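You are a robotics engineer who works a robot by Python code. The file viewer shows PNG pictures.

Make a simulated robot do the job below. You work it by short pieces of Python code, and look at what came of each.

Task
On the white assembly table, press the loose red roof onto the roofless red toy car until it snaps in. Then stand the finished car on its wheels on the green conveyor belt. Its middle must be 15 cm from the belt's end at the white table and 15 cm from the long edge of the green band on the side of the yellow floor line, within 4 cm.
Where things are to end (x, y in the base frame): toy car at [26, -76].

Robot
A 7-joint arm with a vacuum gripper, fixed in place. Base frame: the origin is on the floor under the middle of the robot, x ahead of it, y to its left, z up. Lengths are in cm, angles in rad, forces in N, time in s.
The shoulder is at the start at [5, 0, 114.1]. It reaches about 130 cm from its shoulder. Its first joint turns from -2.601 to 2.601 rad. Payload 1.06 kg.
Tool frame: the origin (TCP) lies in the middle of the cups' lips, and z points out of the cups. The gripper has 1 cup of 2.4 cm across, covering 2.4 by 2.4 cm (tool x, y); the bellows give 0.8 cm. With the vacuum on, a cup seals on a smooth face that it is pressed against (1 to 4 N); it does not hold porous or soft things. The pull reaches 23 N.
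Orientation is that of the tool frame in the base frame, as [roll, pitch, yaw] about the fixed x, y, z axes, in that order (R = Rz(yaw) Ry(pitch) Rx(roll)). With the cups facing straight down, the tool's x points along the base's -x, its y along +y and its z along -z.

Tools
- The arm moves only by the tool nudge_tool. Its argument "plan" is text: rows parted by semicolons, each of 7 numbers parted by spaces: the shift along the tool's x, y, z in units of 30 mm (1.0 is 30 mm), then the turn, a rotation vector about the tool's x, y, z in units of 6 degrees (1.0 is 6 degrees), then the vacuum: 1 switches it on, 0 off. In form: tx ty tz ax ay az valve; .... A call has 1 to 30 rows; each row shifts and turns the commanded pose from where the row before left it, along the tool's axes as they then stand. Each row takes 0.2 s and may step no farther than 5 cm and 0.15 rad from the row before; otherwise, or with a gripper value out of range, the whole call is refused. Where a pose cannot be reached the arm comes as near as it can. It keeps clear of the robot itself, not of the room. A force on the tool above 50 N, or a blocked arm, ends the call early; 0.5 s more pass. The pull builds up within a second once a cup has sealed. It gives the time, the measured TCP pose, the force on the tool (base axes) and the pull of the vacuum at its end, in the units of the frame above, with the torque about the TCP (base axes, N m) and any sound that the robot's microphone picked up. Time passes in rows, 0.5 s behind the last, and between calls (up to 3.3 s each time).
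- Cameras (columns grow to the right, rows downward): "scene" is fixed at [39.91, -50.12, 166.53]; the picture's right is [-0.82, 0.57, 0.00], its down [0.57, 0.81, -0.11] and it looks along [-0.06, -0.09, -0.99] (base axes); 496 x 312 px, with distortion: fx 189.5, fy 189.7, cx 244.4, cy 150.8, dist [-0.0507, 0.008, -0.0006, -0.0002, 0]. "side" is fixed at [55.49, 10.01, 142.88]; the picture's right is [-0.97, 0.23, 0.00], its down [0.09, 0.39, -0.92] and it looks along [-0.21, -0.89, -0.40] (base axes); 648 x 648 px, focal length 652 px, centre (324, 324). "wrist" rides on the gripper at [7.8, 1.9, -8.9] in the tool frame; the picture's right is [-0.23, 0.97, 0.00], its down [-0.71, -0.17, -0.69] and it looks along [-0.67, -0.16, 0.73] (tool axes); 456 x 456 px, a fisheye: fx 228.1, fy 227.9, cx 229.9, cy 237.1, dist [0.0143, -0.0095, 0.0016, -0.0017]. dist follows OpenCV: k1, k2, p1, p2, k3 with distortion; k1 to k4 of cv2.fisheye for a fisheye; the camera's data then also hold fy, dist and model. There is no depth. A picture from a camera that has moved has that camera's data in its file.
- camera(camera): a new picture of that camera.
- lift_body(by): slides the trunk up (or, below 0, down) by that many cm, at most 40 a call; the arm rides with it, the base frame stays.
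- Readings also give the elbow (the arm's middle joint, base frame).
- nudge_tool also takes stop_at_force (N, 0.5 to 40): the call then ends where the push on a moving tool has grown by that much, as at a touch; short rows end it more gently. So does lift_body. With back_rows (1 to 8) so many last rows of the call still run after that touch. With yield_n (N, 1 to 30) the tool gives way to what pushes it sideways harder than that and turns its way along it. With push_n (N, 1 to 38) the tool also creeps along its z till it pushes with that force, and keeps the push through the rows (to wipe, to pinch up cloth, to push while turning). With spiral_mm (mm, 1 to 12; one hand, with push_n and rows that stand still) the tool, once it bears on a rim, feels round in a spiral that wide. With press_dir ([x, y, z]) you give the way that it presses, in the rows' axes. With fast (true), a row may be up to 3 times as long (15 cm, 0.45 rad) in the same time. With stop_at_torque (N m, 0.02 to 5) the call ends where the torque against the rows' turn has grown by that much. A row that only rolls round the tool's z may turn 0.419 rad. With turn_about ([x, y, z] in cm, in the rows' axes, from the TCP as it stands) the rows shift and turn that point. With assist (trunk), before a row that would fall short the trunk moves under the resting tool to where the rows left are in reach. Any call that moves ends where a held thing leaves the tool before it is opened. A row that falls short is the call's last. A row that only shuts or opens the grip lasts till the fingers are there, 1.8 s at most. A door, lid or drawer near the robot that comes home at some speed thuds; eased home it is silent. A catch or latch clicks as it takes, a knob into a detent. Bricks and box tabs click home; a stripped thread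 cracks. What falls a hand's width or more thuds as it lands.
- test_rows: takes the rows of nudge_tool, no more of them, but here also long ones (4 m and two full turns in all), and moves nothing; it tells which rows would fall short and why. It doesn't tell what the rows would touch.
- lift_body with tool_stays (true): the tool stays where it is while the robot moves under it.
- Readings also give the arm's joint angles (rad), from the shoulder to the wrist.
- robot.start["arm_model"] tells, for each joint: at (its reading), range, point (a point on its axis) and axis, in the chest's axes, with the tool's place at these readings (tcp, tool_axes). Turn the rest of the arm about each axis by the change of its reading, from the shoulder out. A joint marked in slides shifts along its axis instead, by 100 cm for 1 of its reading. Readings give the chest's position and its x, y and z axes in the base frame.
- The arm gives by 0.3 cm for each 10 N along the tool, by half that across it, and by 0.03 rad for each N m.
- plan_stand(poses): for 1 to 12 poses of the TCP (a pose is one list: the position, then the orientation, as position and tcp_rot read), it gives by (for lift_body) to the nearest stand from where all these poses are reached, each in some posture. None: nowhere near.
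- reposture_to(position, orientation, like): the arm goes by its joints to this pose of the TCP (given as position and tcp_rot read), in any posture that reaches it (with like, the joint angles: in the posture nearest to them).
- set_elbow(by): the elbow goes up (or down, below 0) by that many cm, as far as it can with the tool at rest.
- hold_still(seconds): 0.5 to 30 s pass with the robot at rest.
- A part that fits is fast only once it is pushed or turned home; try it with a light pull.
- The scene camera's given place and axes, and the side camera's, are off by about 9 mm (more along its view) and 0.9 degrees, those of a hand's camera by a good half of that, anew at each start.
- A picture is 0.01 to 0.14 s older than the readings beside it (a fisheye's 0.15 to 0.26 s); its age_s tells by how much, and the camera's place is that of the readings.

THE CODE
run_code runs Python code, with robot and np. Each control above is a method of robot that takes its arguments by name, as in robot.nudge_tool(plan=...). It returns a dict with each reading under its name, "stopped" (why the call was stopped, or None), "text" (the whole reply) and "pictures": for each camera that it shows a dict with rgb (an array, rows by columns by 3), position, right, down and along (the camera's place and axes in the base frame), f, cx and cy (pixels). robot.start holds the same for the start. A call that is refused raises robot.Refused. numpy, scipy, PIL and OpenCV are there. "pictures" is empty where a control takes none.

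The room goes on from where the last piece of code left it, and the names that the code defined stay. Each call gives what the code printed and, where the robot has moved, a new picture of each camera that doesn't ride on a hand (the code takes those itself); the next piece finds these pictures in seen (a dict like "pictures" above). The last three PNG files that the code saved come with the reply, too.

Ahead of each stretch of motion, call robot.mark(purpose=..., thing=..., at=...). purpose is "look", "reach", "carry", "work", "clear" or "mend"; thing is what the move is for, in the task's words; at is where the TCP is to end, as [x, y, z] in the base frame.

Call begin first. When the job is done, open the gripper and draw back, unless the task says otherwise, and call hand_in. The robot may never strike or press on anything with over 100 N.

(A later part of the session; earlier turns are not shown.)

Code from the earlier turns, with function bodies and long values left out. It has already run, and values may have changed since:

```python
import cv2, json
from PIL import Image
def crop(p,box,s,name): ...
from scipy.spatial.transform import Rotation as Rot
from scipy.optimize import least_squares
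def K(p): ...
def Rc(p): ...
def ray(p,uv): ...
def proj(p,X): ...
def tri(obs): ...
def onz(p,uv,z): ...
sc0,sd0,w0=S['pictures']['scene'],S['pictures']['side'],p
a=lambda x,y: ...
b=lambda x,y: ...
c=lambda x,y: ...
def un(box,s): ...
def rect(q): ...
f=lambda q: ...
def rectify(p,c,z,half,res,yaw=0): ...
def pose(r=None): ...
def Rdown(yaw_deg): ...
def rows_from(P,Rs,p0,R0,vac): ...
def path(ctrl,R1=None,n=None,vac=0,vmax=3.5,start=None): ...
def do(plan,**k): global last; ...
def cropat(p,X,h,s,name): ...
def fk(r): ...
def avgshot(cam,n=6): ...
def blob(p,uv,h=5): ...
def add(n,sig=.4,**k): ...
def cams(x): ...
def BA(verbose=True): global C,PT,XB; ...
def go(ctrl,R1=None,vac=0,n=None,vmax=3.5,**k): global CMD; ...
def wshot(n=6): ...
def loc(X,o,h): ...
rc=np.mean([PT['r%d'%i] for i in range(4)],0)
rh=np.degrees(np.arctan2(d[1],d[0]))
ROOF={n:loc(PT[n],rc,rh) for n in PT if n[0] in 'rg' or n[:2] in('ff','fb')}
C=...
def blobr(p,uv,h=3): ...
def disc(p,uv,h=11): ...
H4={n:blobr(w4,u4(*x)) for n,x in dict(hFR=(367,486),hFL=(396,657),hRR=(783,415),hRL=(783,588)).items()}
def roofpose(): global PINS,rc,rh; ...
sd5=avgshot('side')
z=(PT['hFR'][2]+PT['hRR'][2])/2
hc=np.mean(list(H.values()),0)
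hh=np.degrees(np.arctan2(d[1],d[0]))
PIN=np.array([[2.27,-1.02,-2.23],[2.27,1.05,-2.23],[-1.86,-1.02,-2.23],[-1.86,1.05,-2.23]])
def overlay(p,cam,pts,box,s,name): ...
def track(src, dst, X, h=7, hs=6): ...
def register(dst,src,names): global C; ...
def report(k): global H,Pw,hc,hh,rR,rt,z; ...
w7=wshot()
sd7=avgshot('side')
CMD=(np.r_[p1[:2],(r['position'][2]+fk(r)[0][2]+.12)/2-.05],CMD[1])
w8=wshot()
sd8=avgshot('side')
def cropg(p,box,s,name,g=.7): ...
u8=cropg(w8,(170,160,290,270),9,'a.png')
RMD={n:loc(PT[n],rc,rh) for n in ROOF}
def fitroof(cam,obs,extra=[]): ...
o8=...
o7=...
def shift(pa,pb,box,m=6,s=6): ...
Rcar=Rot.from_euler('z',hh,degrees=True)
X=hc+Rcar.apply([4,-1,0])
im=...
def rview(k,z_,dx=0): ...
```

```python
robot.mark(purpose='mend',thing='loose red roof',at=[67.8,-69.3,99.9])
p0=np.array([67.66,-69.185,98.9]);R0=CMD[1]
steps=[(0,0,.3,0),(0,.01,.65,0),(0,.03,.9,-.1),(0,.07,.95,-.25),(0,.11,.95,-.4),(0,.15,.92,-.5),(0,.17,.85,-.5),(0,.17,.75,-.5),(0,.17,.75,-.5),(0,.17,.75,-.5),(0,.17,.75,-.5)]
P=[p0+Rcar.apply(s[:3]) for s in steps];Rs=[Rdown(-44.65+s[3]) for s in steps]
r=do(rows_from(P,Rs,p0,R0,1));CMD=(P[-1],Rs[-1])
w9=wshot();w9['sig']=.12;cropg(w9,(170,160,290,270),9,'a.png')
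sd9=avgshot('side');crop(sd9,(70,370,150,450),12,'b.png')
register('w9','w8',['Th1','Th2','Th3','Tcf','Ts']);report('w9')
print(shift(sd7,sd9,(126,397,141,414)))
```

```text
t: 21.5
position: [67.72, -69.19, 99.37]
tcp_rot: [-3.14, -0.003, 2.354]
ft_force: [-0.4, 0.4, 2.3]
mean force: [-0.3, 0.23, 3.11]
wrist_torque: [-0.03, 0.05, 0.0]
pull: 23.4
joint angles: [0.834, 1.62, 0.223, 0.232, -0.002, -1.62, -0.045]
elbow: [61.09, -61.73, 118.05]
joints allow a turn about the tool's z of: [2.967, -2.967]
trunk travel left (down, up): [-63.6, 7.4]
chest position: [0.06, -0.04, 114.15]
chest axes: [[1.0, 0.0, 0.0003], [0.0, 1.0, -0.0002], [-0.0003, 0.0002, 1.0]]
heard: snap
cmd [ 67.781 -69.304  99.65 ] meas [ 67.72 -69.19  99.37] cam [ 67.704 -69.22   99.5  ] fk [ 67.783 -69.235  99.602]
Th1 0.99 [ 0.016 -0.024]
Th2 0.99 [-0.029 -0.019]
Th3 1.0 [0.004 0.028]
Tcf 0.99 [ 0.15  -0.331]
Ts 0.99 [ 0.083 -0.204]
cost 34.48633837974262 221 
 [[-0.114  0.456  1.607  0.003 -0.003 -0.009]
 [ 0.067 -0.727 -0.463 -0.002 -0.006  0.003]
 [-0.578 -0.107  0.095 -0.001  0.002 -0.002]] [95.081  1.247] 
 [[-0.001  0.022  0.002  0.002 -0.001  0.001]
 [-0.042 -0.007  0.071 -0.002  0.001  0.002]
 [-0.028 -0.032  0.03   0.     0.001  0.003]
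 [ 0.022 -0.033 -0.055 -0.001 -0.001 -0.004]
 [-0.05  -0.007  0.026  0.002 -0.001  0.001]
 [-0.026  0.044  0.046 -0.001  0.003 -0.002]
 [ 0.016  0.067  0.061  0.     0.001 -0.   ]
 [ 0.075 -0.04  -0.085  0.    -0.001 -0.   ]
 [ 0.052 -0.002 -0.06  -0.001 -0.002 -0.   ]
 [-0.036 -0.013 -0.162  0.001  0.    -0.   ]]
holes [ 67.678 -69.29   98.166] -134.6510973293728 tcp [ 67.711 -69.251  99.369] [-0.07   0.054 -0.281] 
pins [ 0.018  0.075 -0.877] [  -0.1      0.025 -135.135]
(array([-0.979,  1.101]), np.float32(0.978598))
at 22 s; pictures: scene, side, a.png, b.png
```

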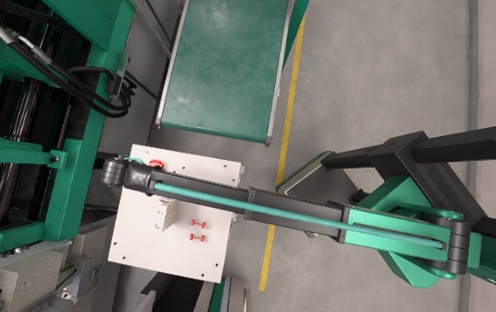

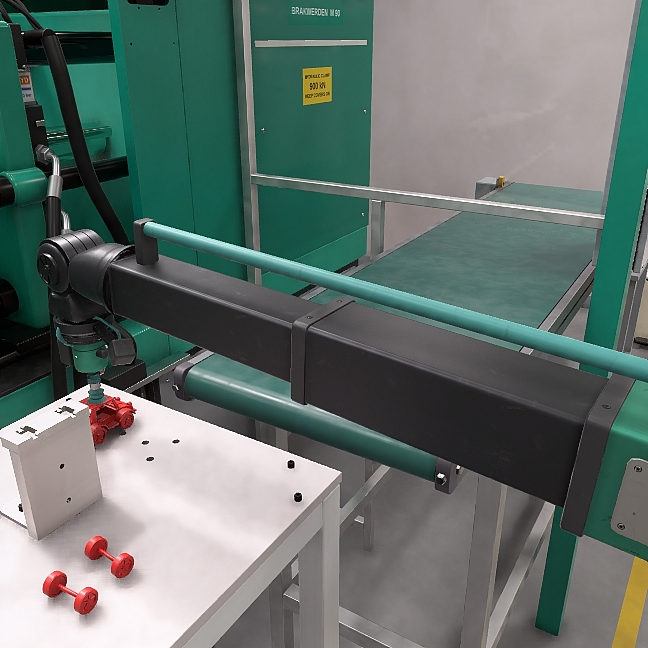

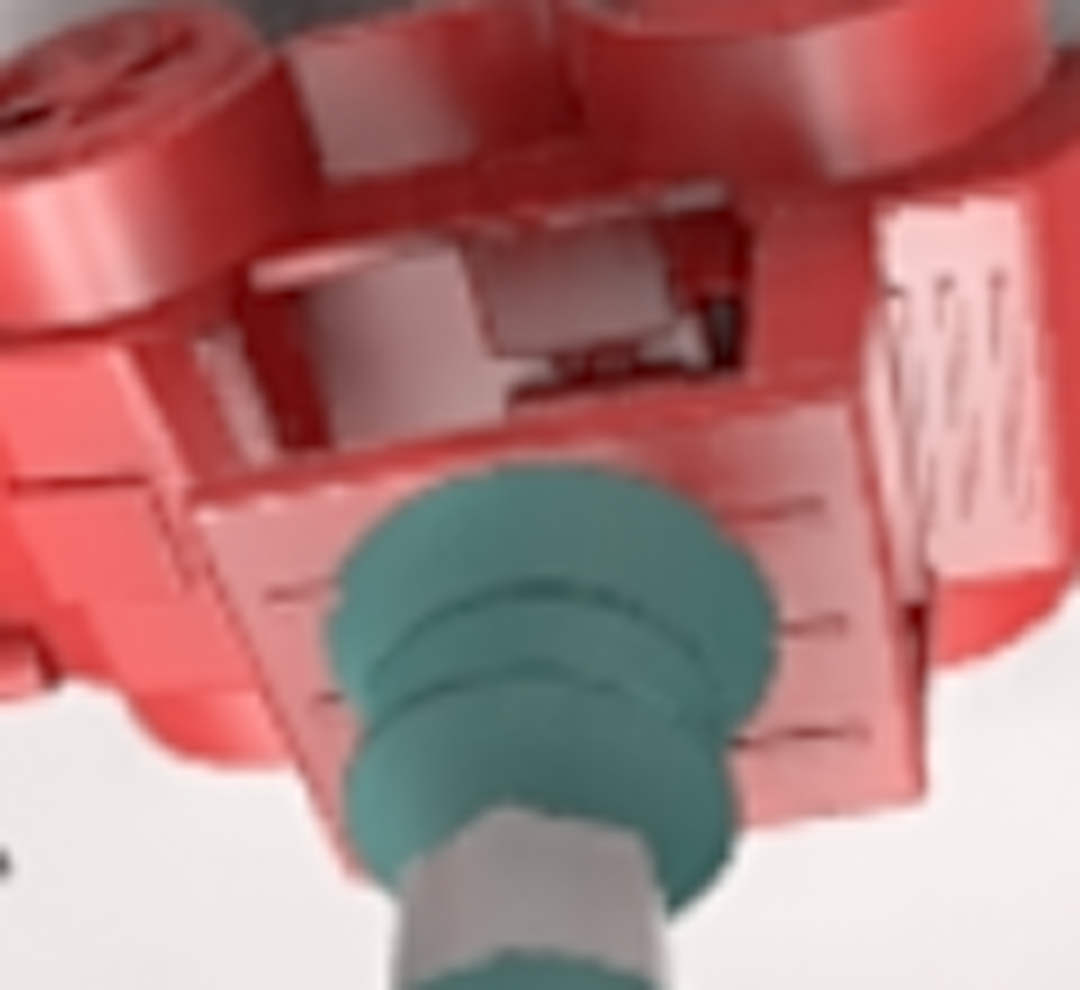

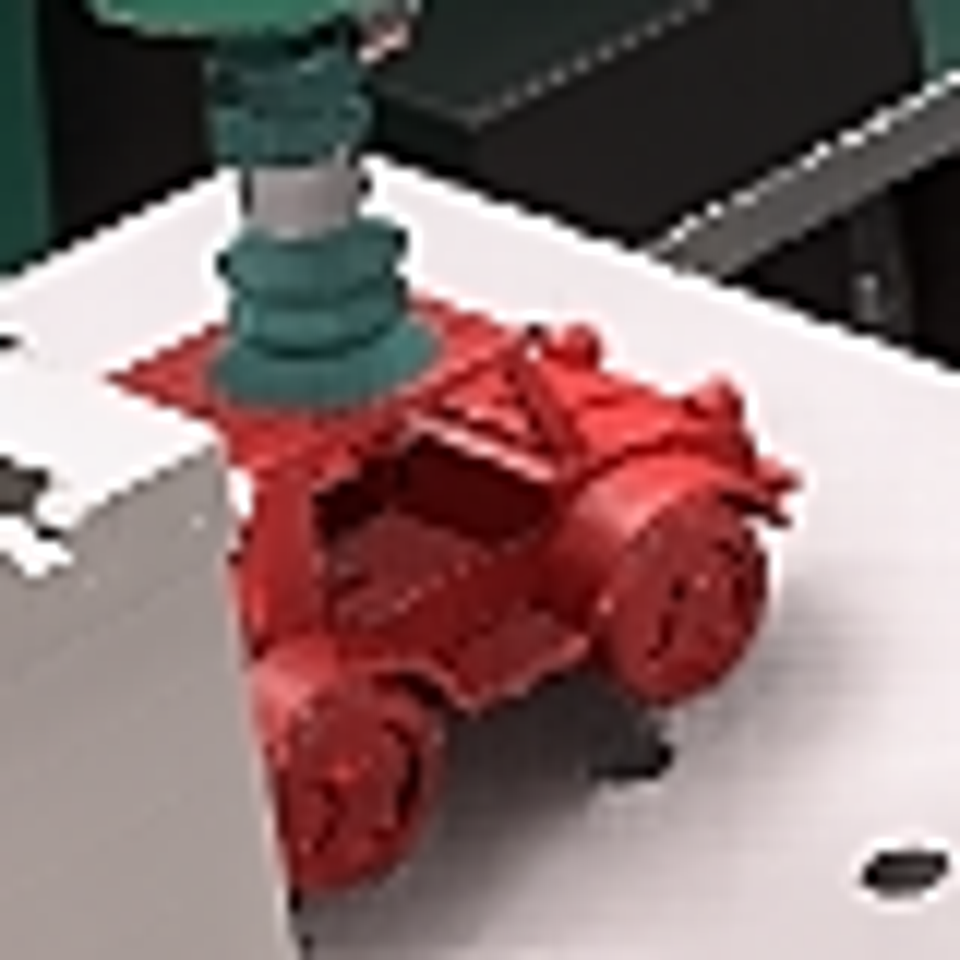

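```python
o9=dict(r1=(188,508),r2=(853,397),r3=(925,798),r0=(348,878),g1f=(267,599),g1r=(824,506),g2r=(848,625),g3r=(867,729),ffR=(124,340),rfR=(756,212),rbR=(876,198))
q9=fitroof(C['w9'],{n:u8(*x) for n,x in o9.items()})
for nm,box in(('nose',(126,397,141,414)),('fwheel',(121,410,139,430)),('rwheel',(96,428,112,447)),('step',(106,418,122,432))):
    print(nm,shift(sd5,sd9,box),shift(sd8,sd9,box))
Image.fromarray(np.vstack([rview('w8',98.0,-.28),rview('w9',98.05,-.2)])).save('a.png')
im=np.hstack([cv2.resize(np.asarray(p['rgb']).astype(np.uint8)[385:450,75:140],None,fx=10,fy=10,interpolation=cv2.INTER_LANCZOS4) for p in(sd8,sd9)]);Image.fromarray(im).save('b.png')
crop(w9,(140,135,310,260),6,'c.png')
```

```text
pose [  67.911  -69.148   99.94    -0.527    2.431 -135.077] rms 0.28894106576316825 
pins [[ 1.902 -0.991 -0.541]
 [ 1.916  1.078 -0.56 ]
 [-2.225 -0.961 -0.366]
 [-2.21   1.109 -0.385]]
nose (array([-0.811,  1.173]), np.float32(0.97364783)) (array([0.402, 0.01 ]), np.float32(0.9783263))
fwheel (array([-1.029,  1.088]), np.float32(0.9676513)) (array([ 0.089, -0.12 ]), np.float32(0.9695824))
rwheel (array([-1.345,  0.55 ]), np.float32(0.84992754)) (array([-0.129, -1.085]), np.float32(0.8793227))
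step (array([-1.138,  0.695]), np.float32(0.8127305)) (array([ 0.145, -0.922]), np.float32(0.83591855))
at 22 s; pictures: a.png, b.png, c.png
```

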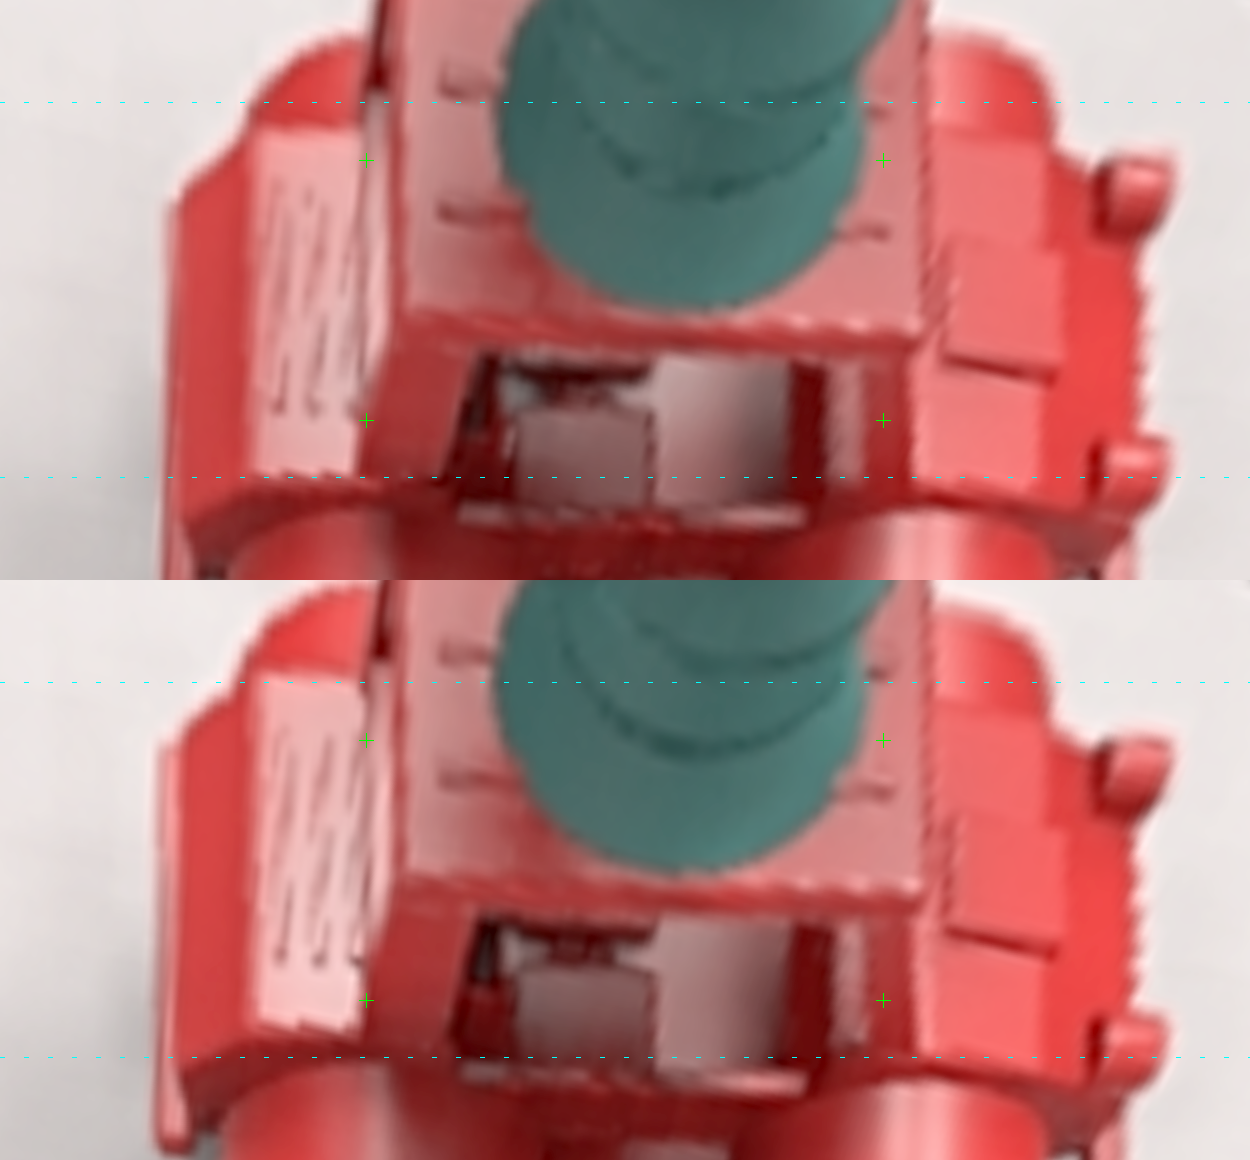

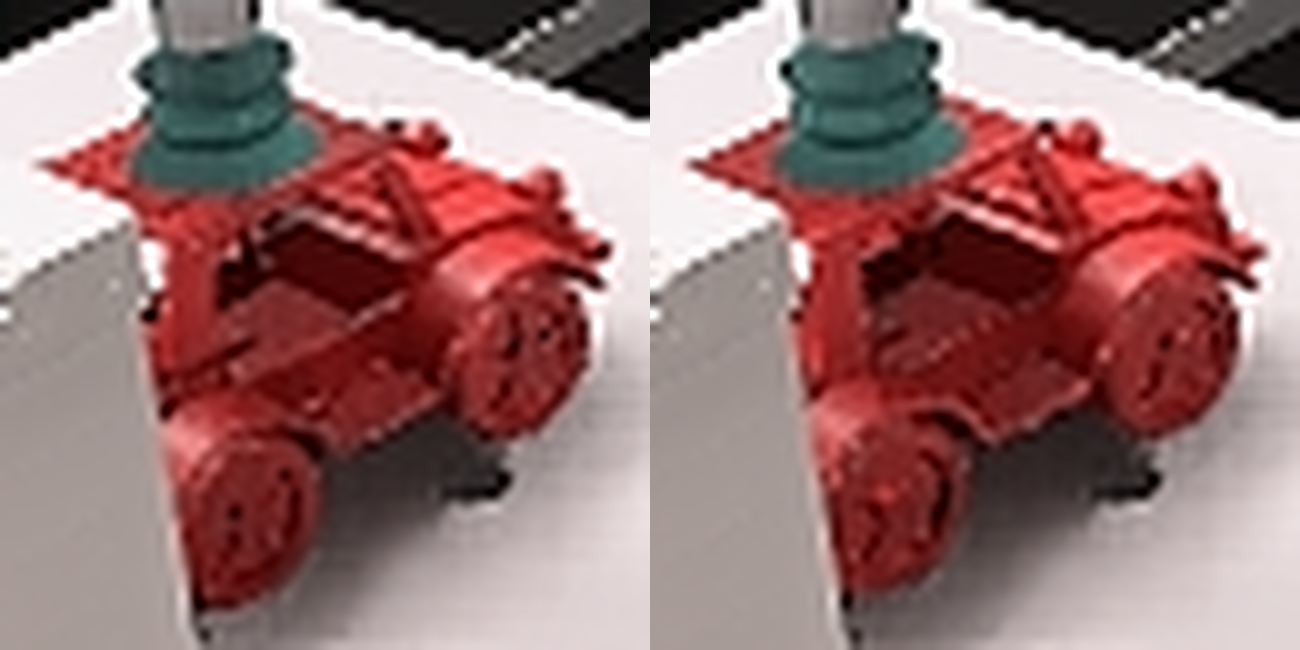

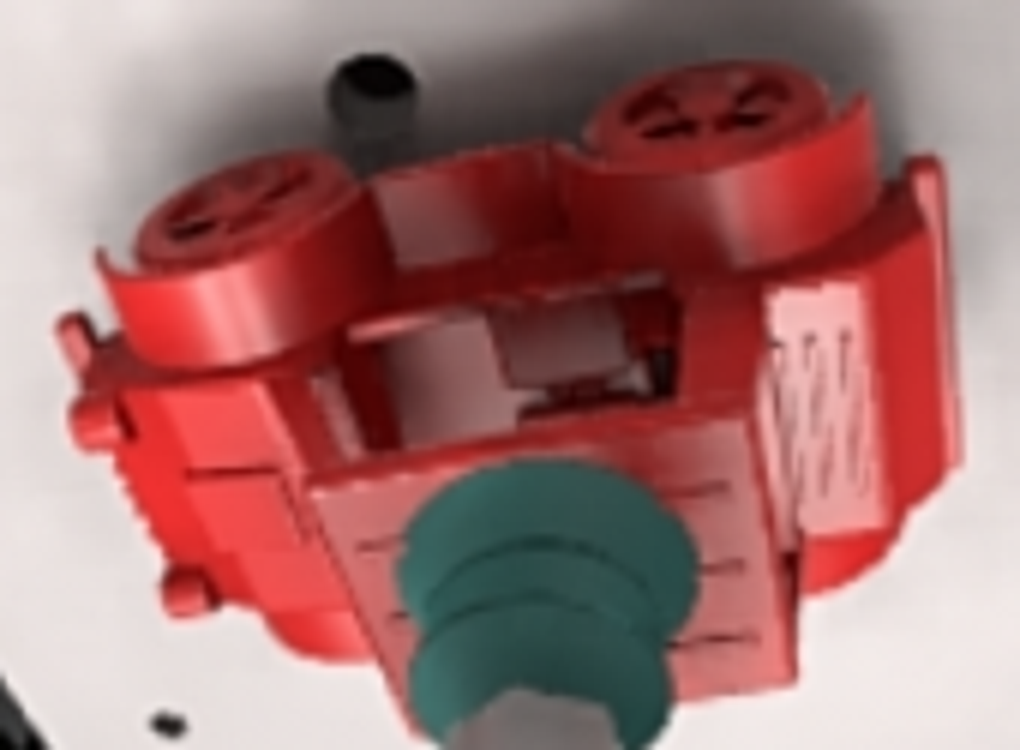

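```python
robot.mark(purpose='work',thing='red roof on the toy car (light pull)',at=[67.75,-69.25,101.5])
CMD=(np.array([67.75,-69.27,99.3]),CMD[1])
r=go([CMD[0]+[0,0,2.2]],vac=1,n=6)
w10=wshot();crop(w10,(140,135,310,260),6,'a.png')
sd10=avgshot('side');crop(sd10,(70,370,150,450),12,'b.png')
# belt edges from the start pictures with the fitted cameras
ims=[rectify(C[k],(30,-72),95.0,30,.1,np.radians(-45)) for k in('sc','sd','w0')]
Image.fromarray(np.hstack(ims)).save('c.png')
```

```text
t: 23.0
position: [67.78, -69.28, 101.5]
tcp_rot: [3.141, 0.001, 2.353]
ft_force: [0.7, -0.1, 0.6]
wrist_torque: [0.04, -0.03, 0.0]
pull: 22.6
joint angles: [0.834, 1.642, 0.225, 0.232, 0.002, -1.642, -0.045]
elbow: [61.08, -61.93, 119.77]
joints allow a turn about the tool's z of: [2.967, -2.967]
trunk travel left (down, up): [-63.6, 7.4]
chest position: [0.08, -0.05, 114.15]
chest axes: [[1.0, 0.0, 0.0001], [0.0, 1.0, -0.0001], [-0.0001, 0.0001, 1.0]]
cmd [ 67.75 -69.27 101.5 ] meas [ 67.78 -69.28 101.5 ] cam [ 67.594 -69.23  101.67 ] fk [ 67.908 -69.247 101.649]
at 23 s; pictures: scene, side, a.png, b.png, c.png
```

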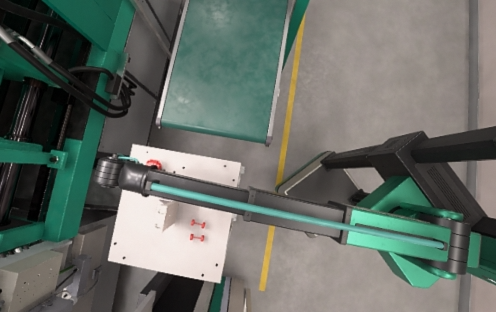

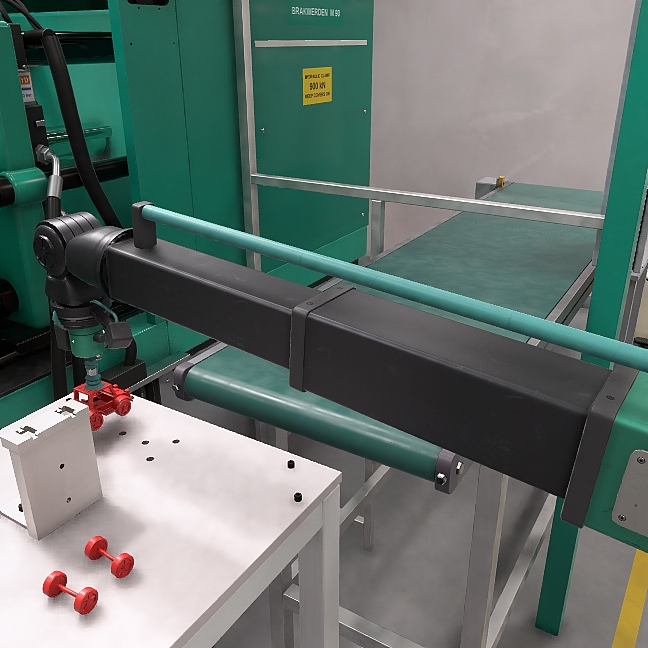

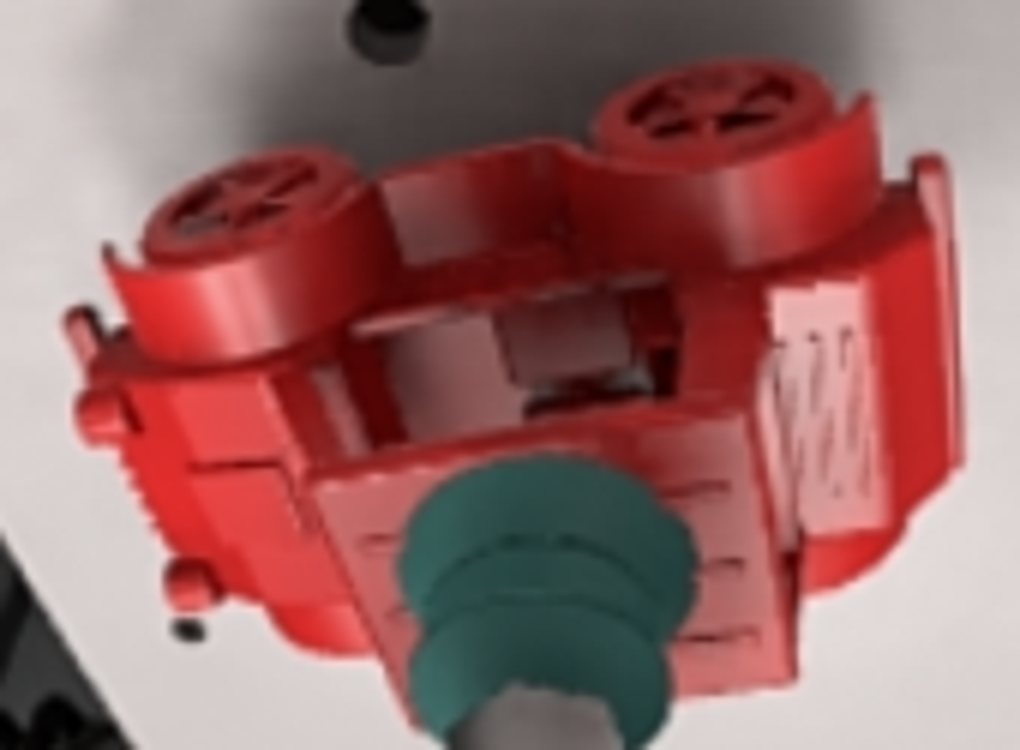

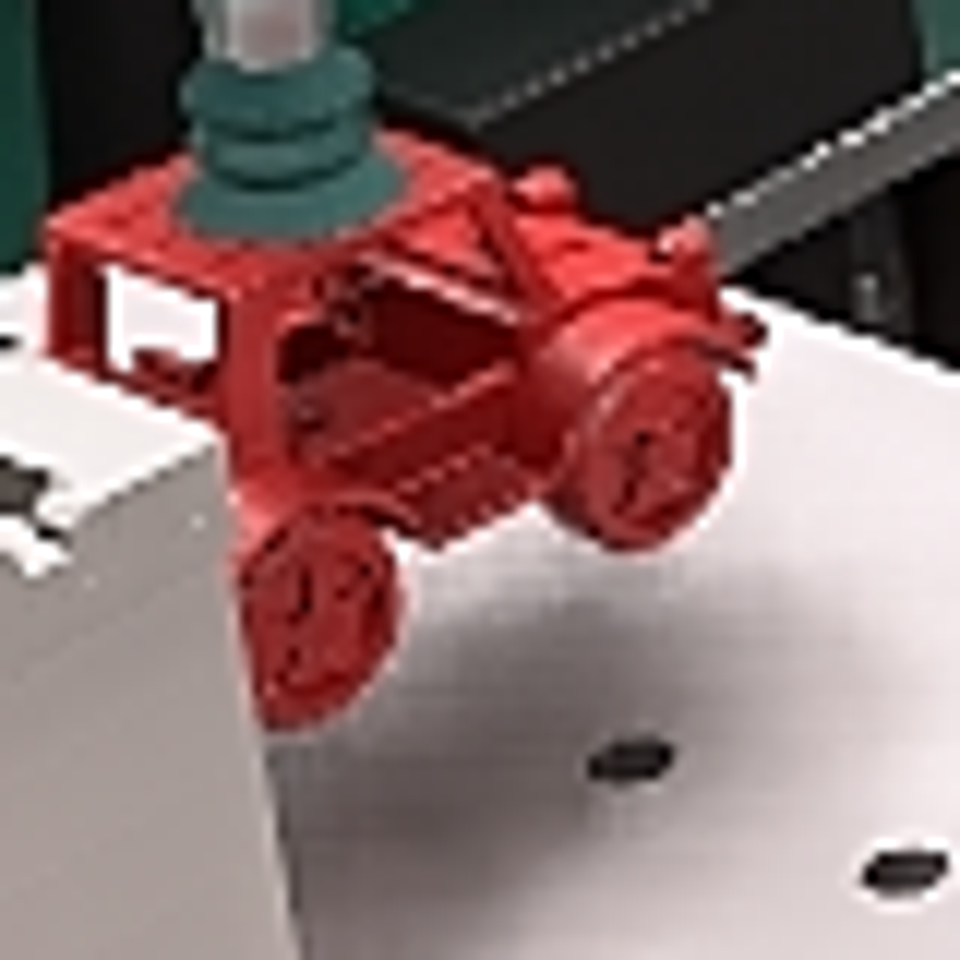

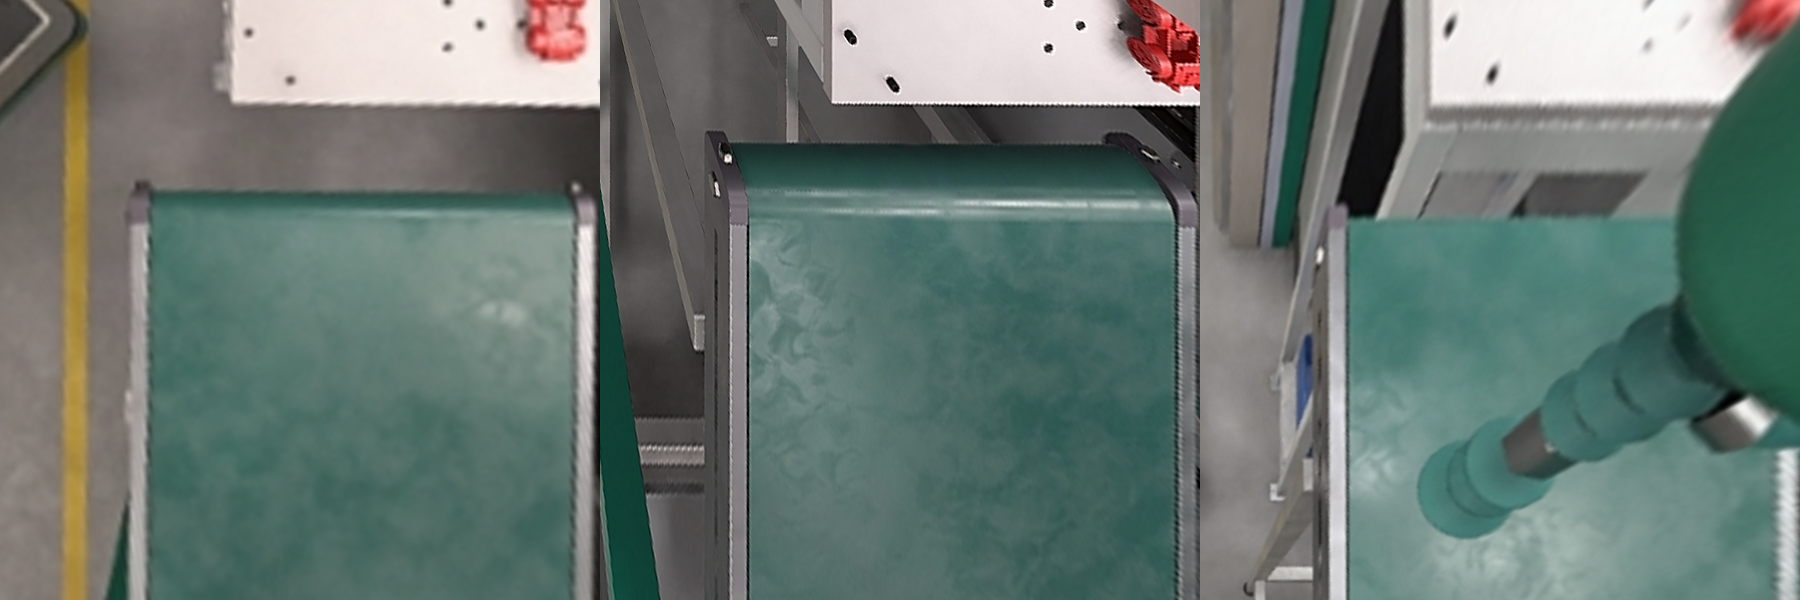

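```python
robot.mark(purpose='carry',thing='finished toy car',at=[26.3,-75.7,99.4])
Rl=Rot.from_rotvec(Rcar.apply([0,1,0])*np.radians(-2.7))*CMD[1]
r=go([(66,-70.5,106),(47,-73.5,106),(27,-75.7,106),(26.3,-75.7,100.8)],Rl,vac=1,vmax=3.2)
w11=wshot();crop(w11,(0,0,456,456),2,'a.png')
sd11=avgshot('side');cropat(sd11,(26.3,-75.7,98),45,10,'b.png')
```

```text
t: 27.5
position: [26.39, -75.79, 101.0]
tcp_rot: [-3.095, 0.002, 2.356]
ft_force: [0.7, 0.0, -0.7]
wrist_torque: [0.01, -0.01, -0.06]
pull: 22.9
joint angles: [1.286, 1.648, 0.148, 0.155, -0.042, -1.625, -0.501]
elbow: [24.26, -65.44, 119.72]
joints allow a turn about the tool's z of: [3.491, -2.443]
trunk travel left (down, up): [-63.6, 7.4]
chest position: [0.08, -0.06, 114.15]
chest axes: [[1.0, 0.0, 0.0001], [0.0, 1.0, 0.0], [-0.0001, 0.0, 1.0]]
cmd [ 26.3 -75.7 100.8] meas [ 26.39 -75.79 101.  ] cam [ 26.291 -75.767 101.003] fk [ 26.361 -75.632 101.04 ]
b.png (np.int64(335), np.int64(313), np.int64(425), np.int64(403)) 10
at 27 s; pictures: scene, side, a.png, b.png
```

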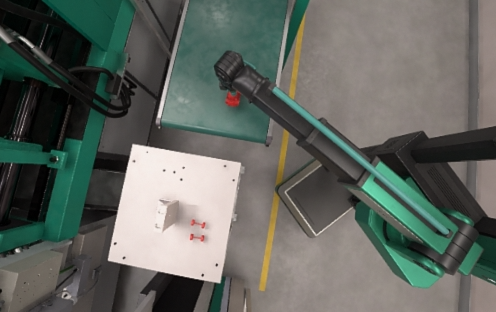

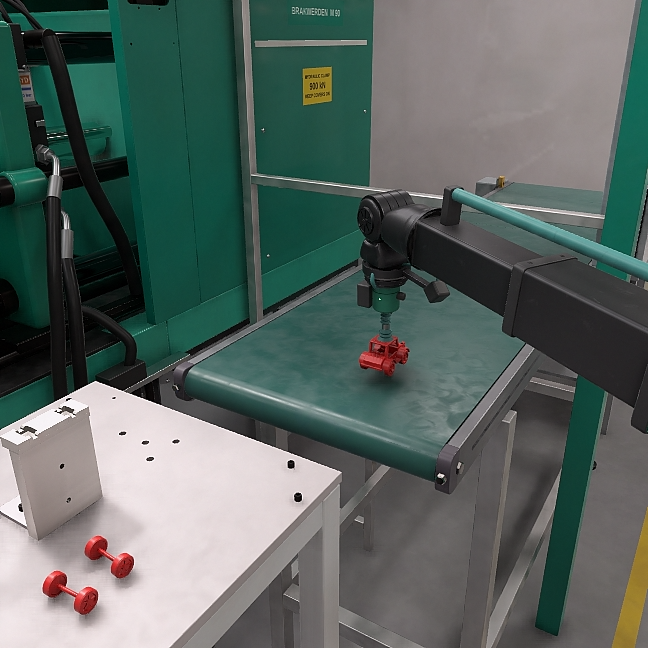

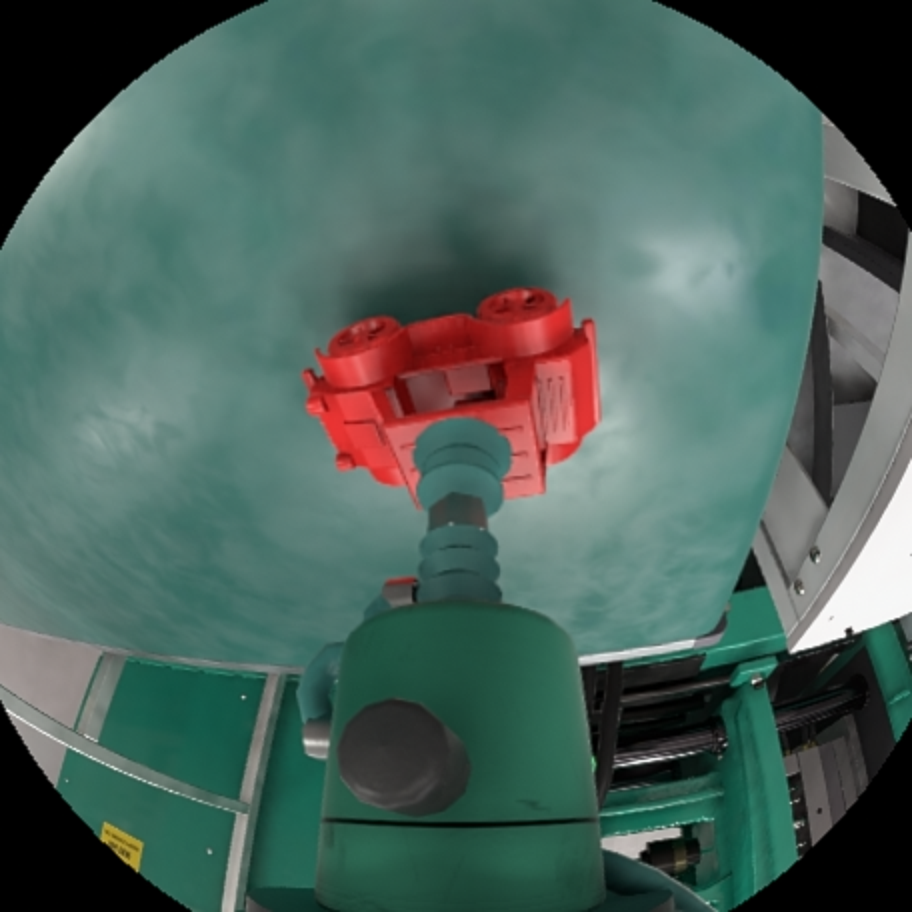

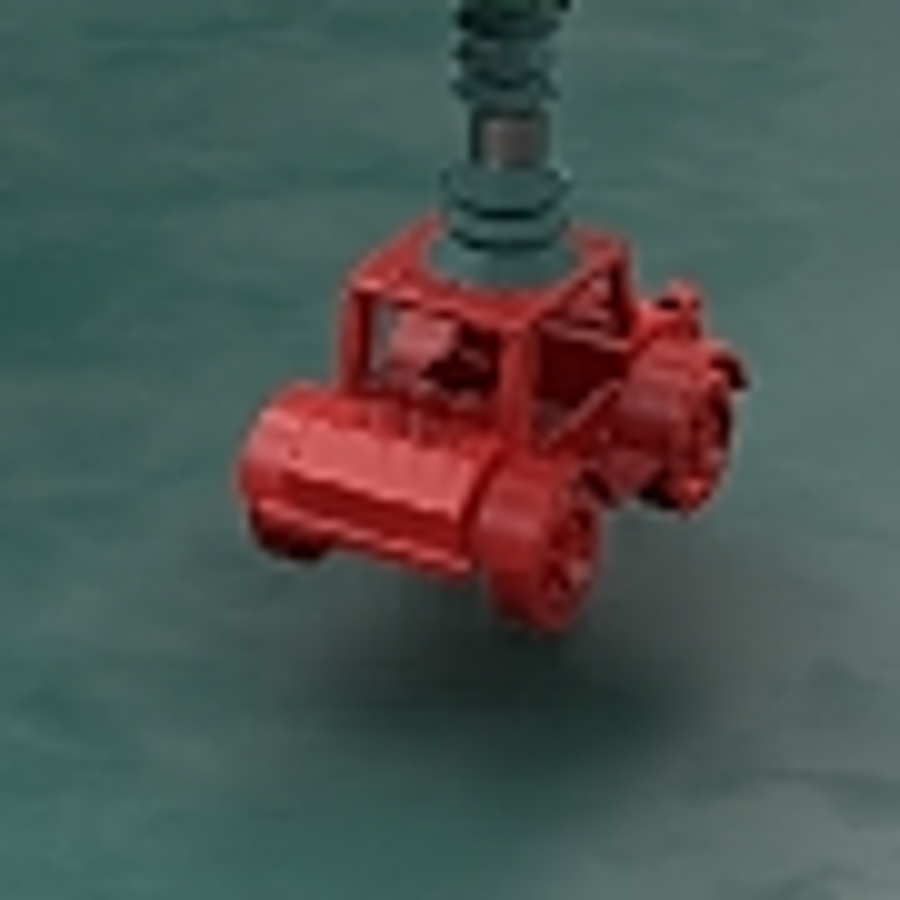

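```python
robot.mark(purpose='carry',thing='finished toy car',at=[26.3,-75.7,99.3])
P=[np.array([26.3,-75.7,z_]) for z_ in(100.5,100.1,99.8,99.6,99.45,99.3,99.15,99.0,98.85,98.7,98.55)]
r=do(rows_from(P,[CMD[1]]*len(P),CMD[0],CMD[1],1),stop_at_force=3)
CMD=(np.array([26.3,-75.7,r['position'][2]-.1]),CMD[1])
cropat(avgshot('side'),(26.3,-75.7,98),45,10,'b.png')
```

```text
t: 29.6
position: [26.26, -75.67, 99.38]
tcp_rot: [-3.095, 0.0, 2.356]
ft_force: [0.0, -0.3, 1.0]
wrist_torque: [0.01, -0.02, -0.02]
pull: 23.5
joint angles: [1.286, 1.628, 0.148, 0.155, -0.042, -1.606, -0.501]
elbow: [24.23, -65.7, 118.13]
joints allow a turn about the tool's z of: [3.491, -2.443]
trunk travel left (down, up): [-63.6, 7.4]
chest position: [0.08, -0.05, 114.15]
chest axes: [[1.0, 0.0, 0.0001], [0.0, 1.0, -0.0001], [-0.0001, 0.0001, 1.0]]
stopped in row 8: the force on the tool changed by as much as was asked; the commanded pose now lies on the row's line, as far along as the tool got
b.png (np.int64(335), np.int64(313), np.int64(425), np.int64(403)) 10
at 30 s; pictures: scene, side, b.png
```

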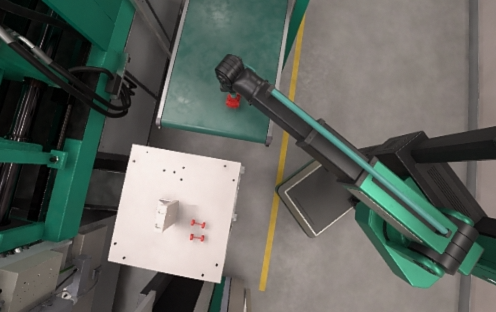

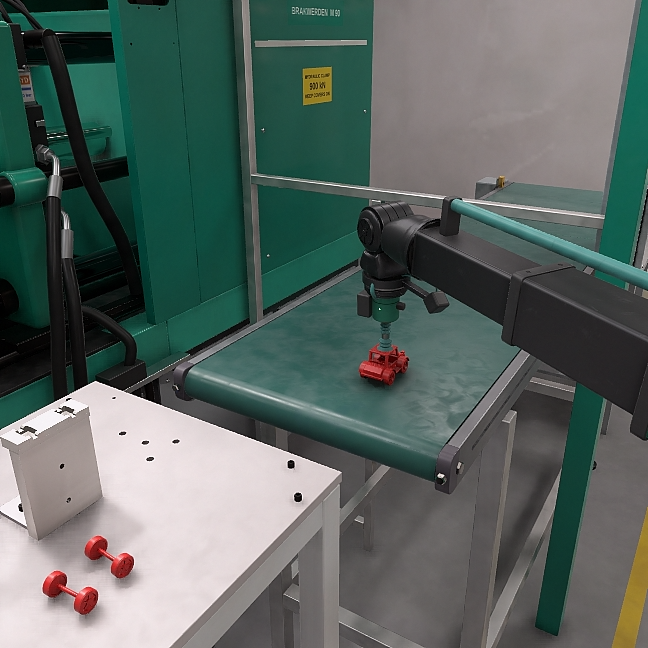

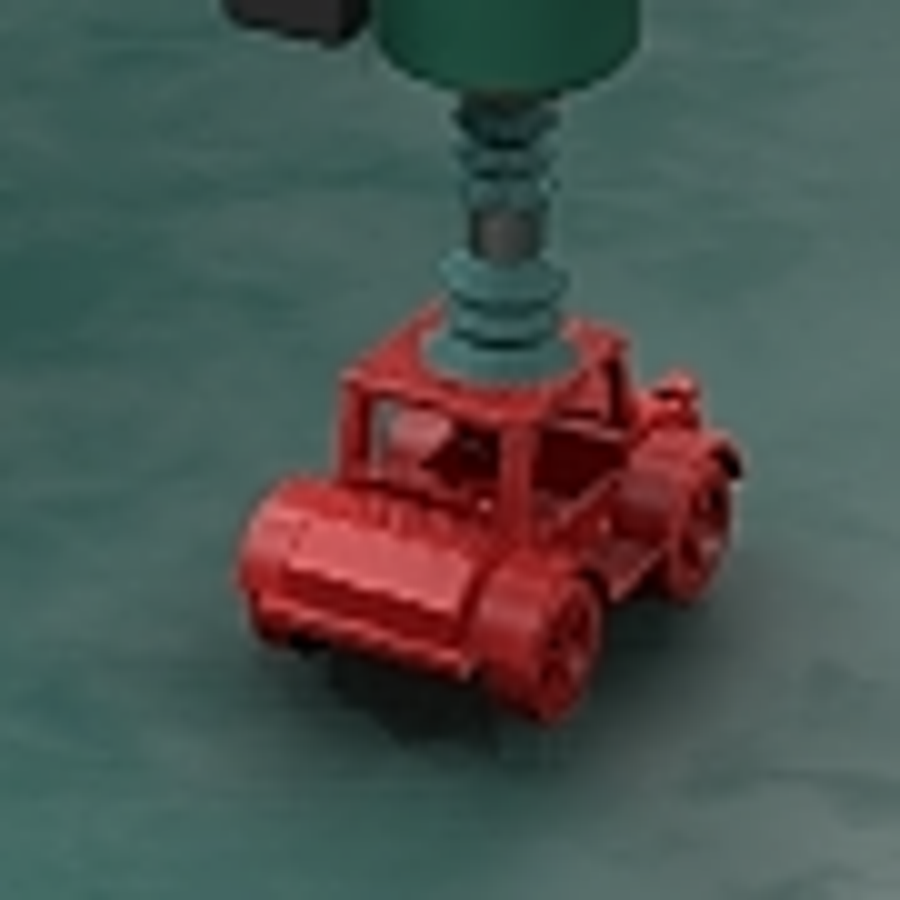

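```python
robot.mark(purpose='clear',thing='finished toy car',at=[26.3,-75.7,114.3])
P=[CMD[0]+[0,0,dz] for dz in(0,0,0,0,0,.15,.4,.8,1.5,3,5.5,8.5,11.3,13.4,14.6,15)]
r=do(rows_from(P,[CMD[1]]*len(P),CMD[0],CMD[1],0));CMD=(P[-1],CMD[1])
sdA=avgshot('side');scA=avgshot('scene');cropat(sdA,(26.3,-75.7,98),45,10,'b.png')
robot.hold_still(seconds=2)
sdB=avgshot('side');print('drift px',shift(sdA,sdB,(356,342,412,388)))
q=dict(C['sc']);q['rgb']=avgshot('scene')['rgb'];im=rectify(q,(30,-72),97.3,30,.06,np.radians(-45));Image.fromarray(im).save('a.png')
g=q['rgb'];m=(g[...,0]>g[...,1]+50)&(g[...,0]>g[...,2]+50);m[125:]=0;m[:,265:]=0;ys,xs=np.nonzero(m);X=onz(q,(xs.mean(),ys.mean()),97.5)
l=loc(X,np.array([30,-72,0]),-45);print('car',X,'from edge',l[0]+15,'from end',10.9-l[1])
print('axles',shift(sd0,sdB,(38,530,140,620)))
crop(avgshot('wrist'),(170,80,290,200),8,'c.png')
```

```text
t: 33.6
position: [26.34, -75.66, 114.32]
tcp_rot: [-3.095, 0.0, 2.356]
ft_force: [-0.3, -0.6, -0.6]
wrist_torque: [0.02, 0.04, -0.03]
pull: 0.1
joint angles: [1.286, 1.817, 0.161, 0.166, -0.042, -1.792, -0.508]
elbow: [24.43, -65.73, 131.43]
joints allow a turn about the tool's z of: [3.491, -2.443]
trunk travel left (down, up): [-63.6, 7.4]
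chest position: [0.08, -0.07, 114.15]
chest axes: [[1.0, 0.0, 0.0001], [0.0, 1.0, 0.0001], [-0.0001, -0.0001, 1.0]]
b.png (np.int64(335), np.int64(313), np.int64(425), np.int64(403)) 10
drift px (array([-0.,  0.]), np.float32(0.9999076))
car [ 26.635 -75.591  97.5  ] from edge 15.159509948793138 from end 15.818258197426474
axles (array([-0.003,  0.001]), np.float32(0.999366))
at 36 s; pictures: scene, side, b.png, a.png, c.png
```

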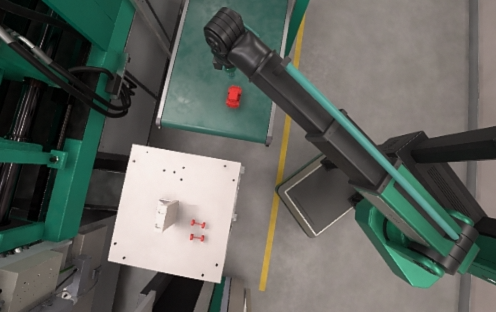

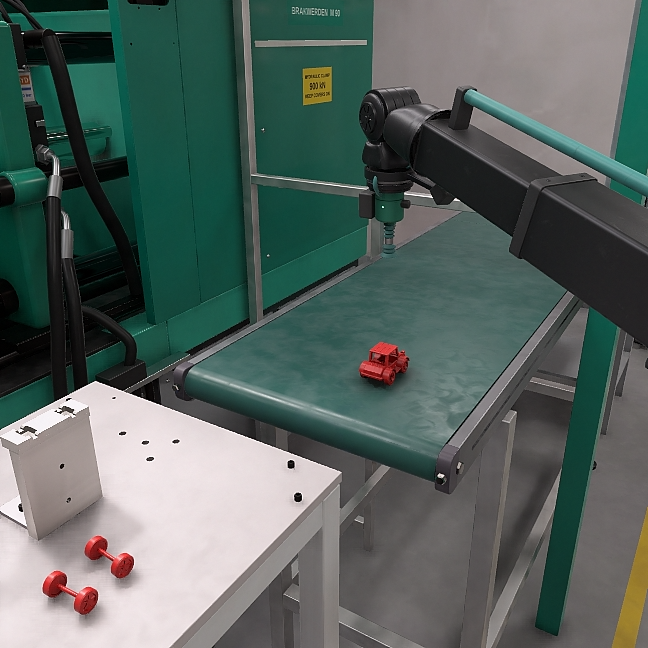

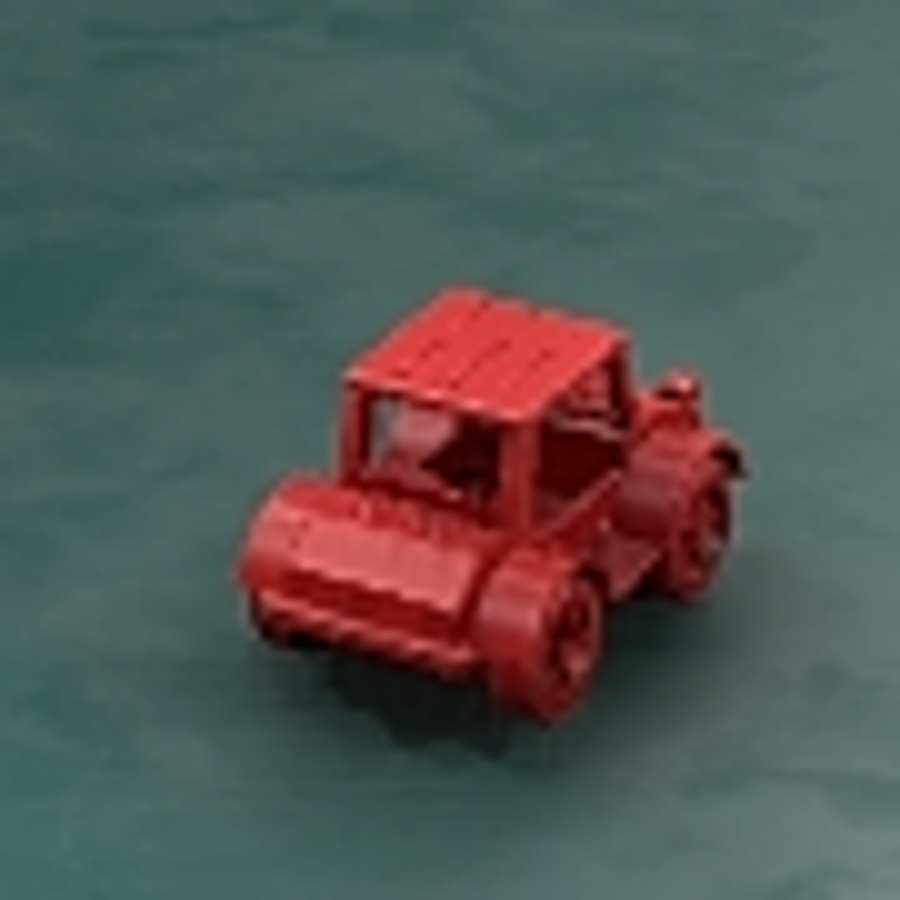

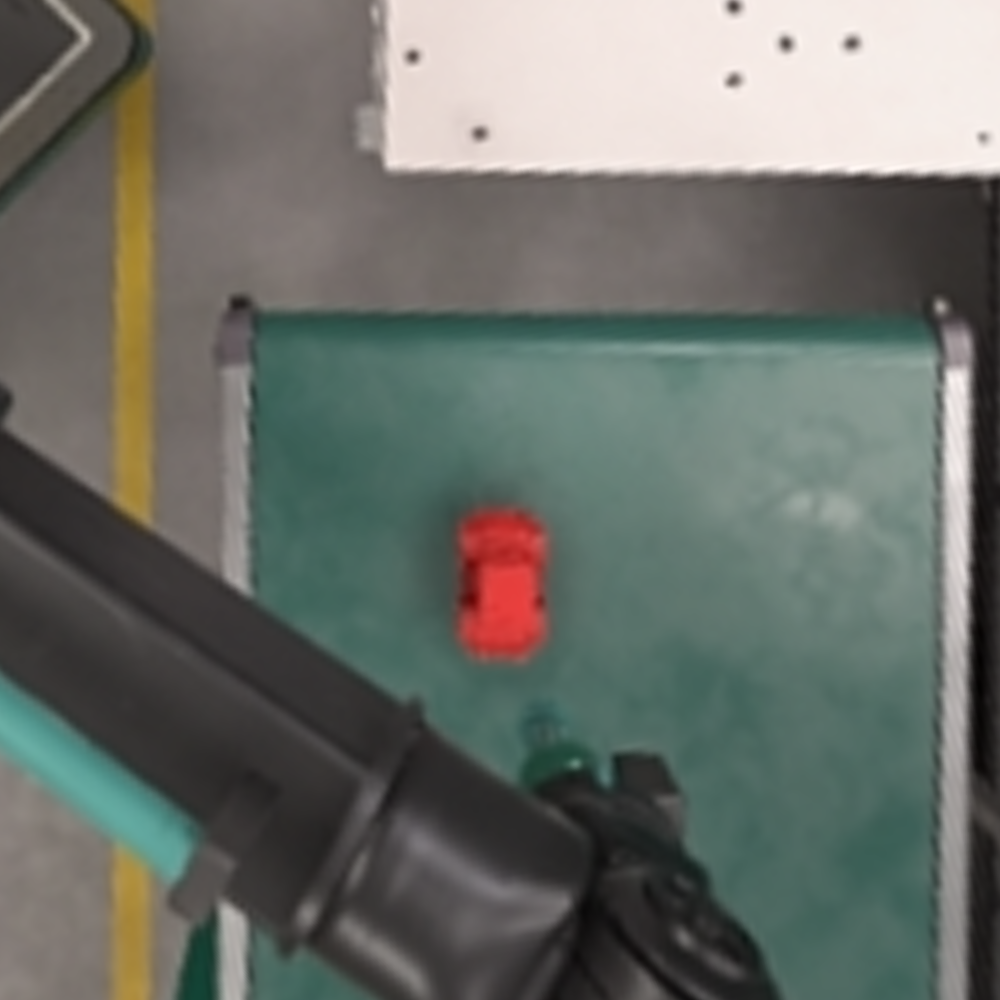

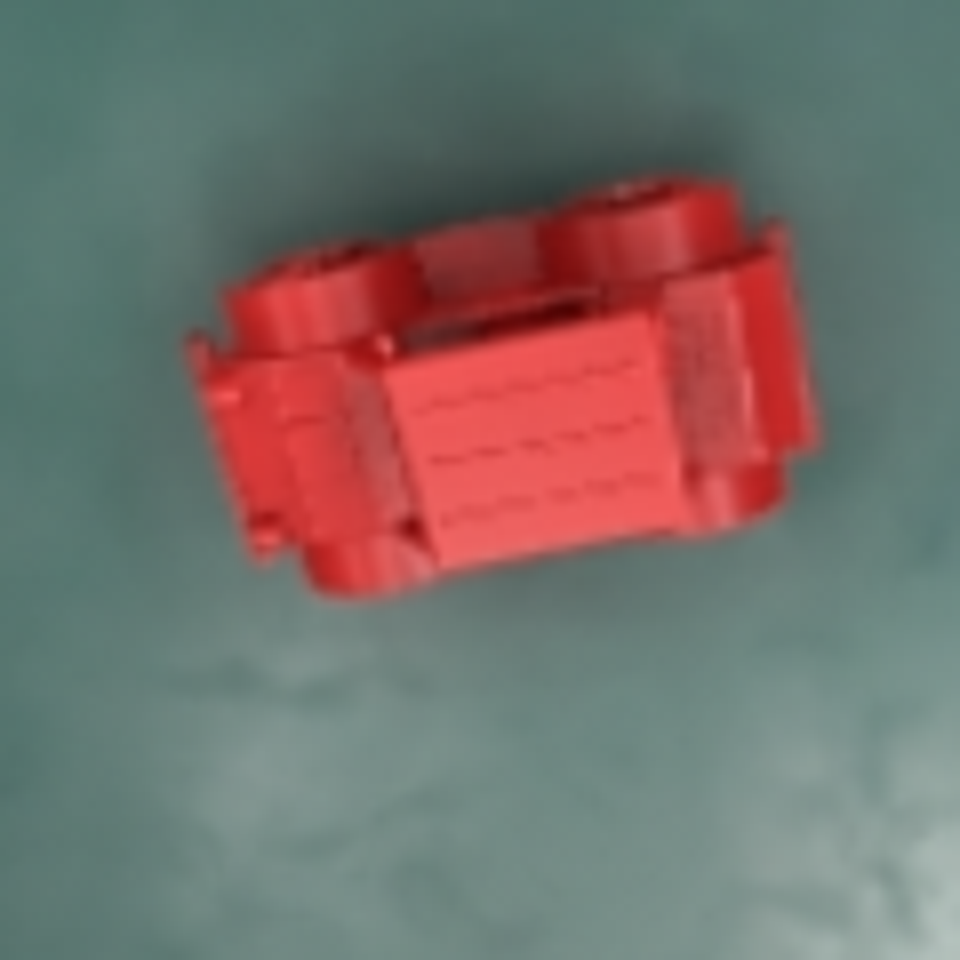

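Request:
hand_in()

```text
Handed in.
```

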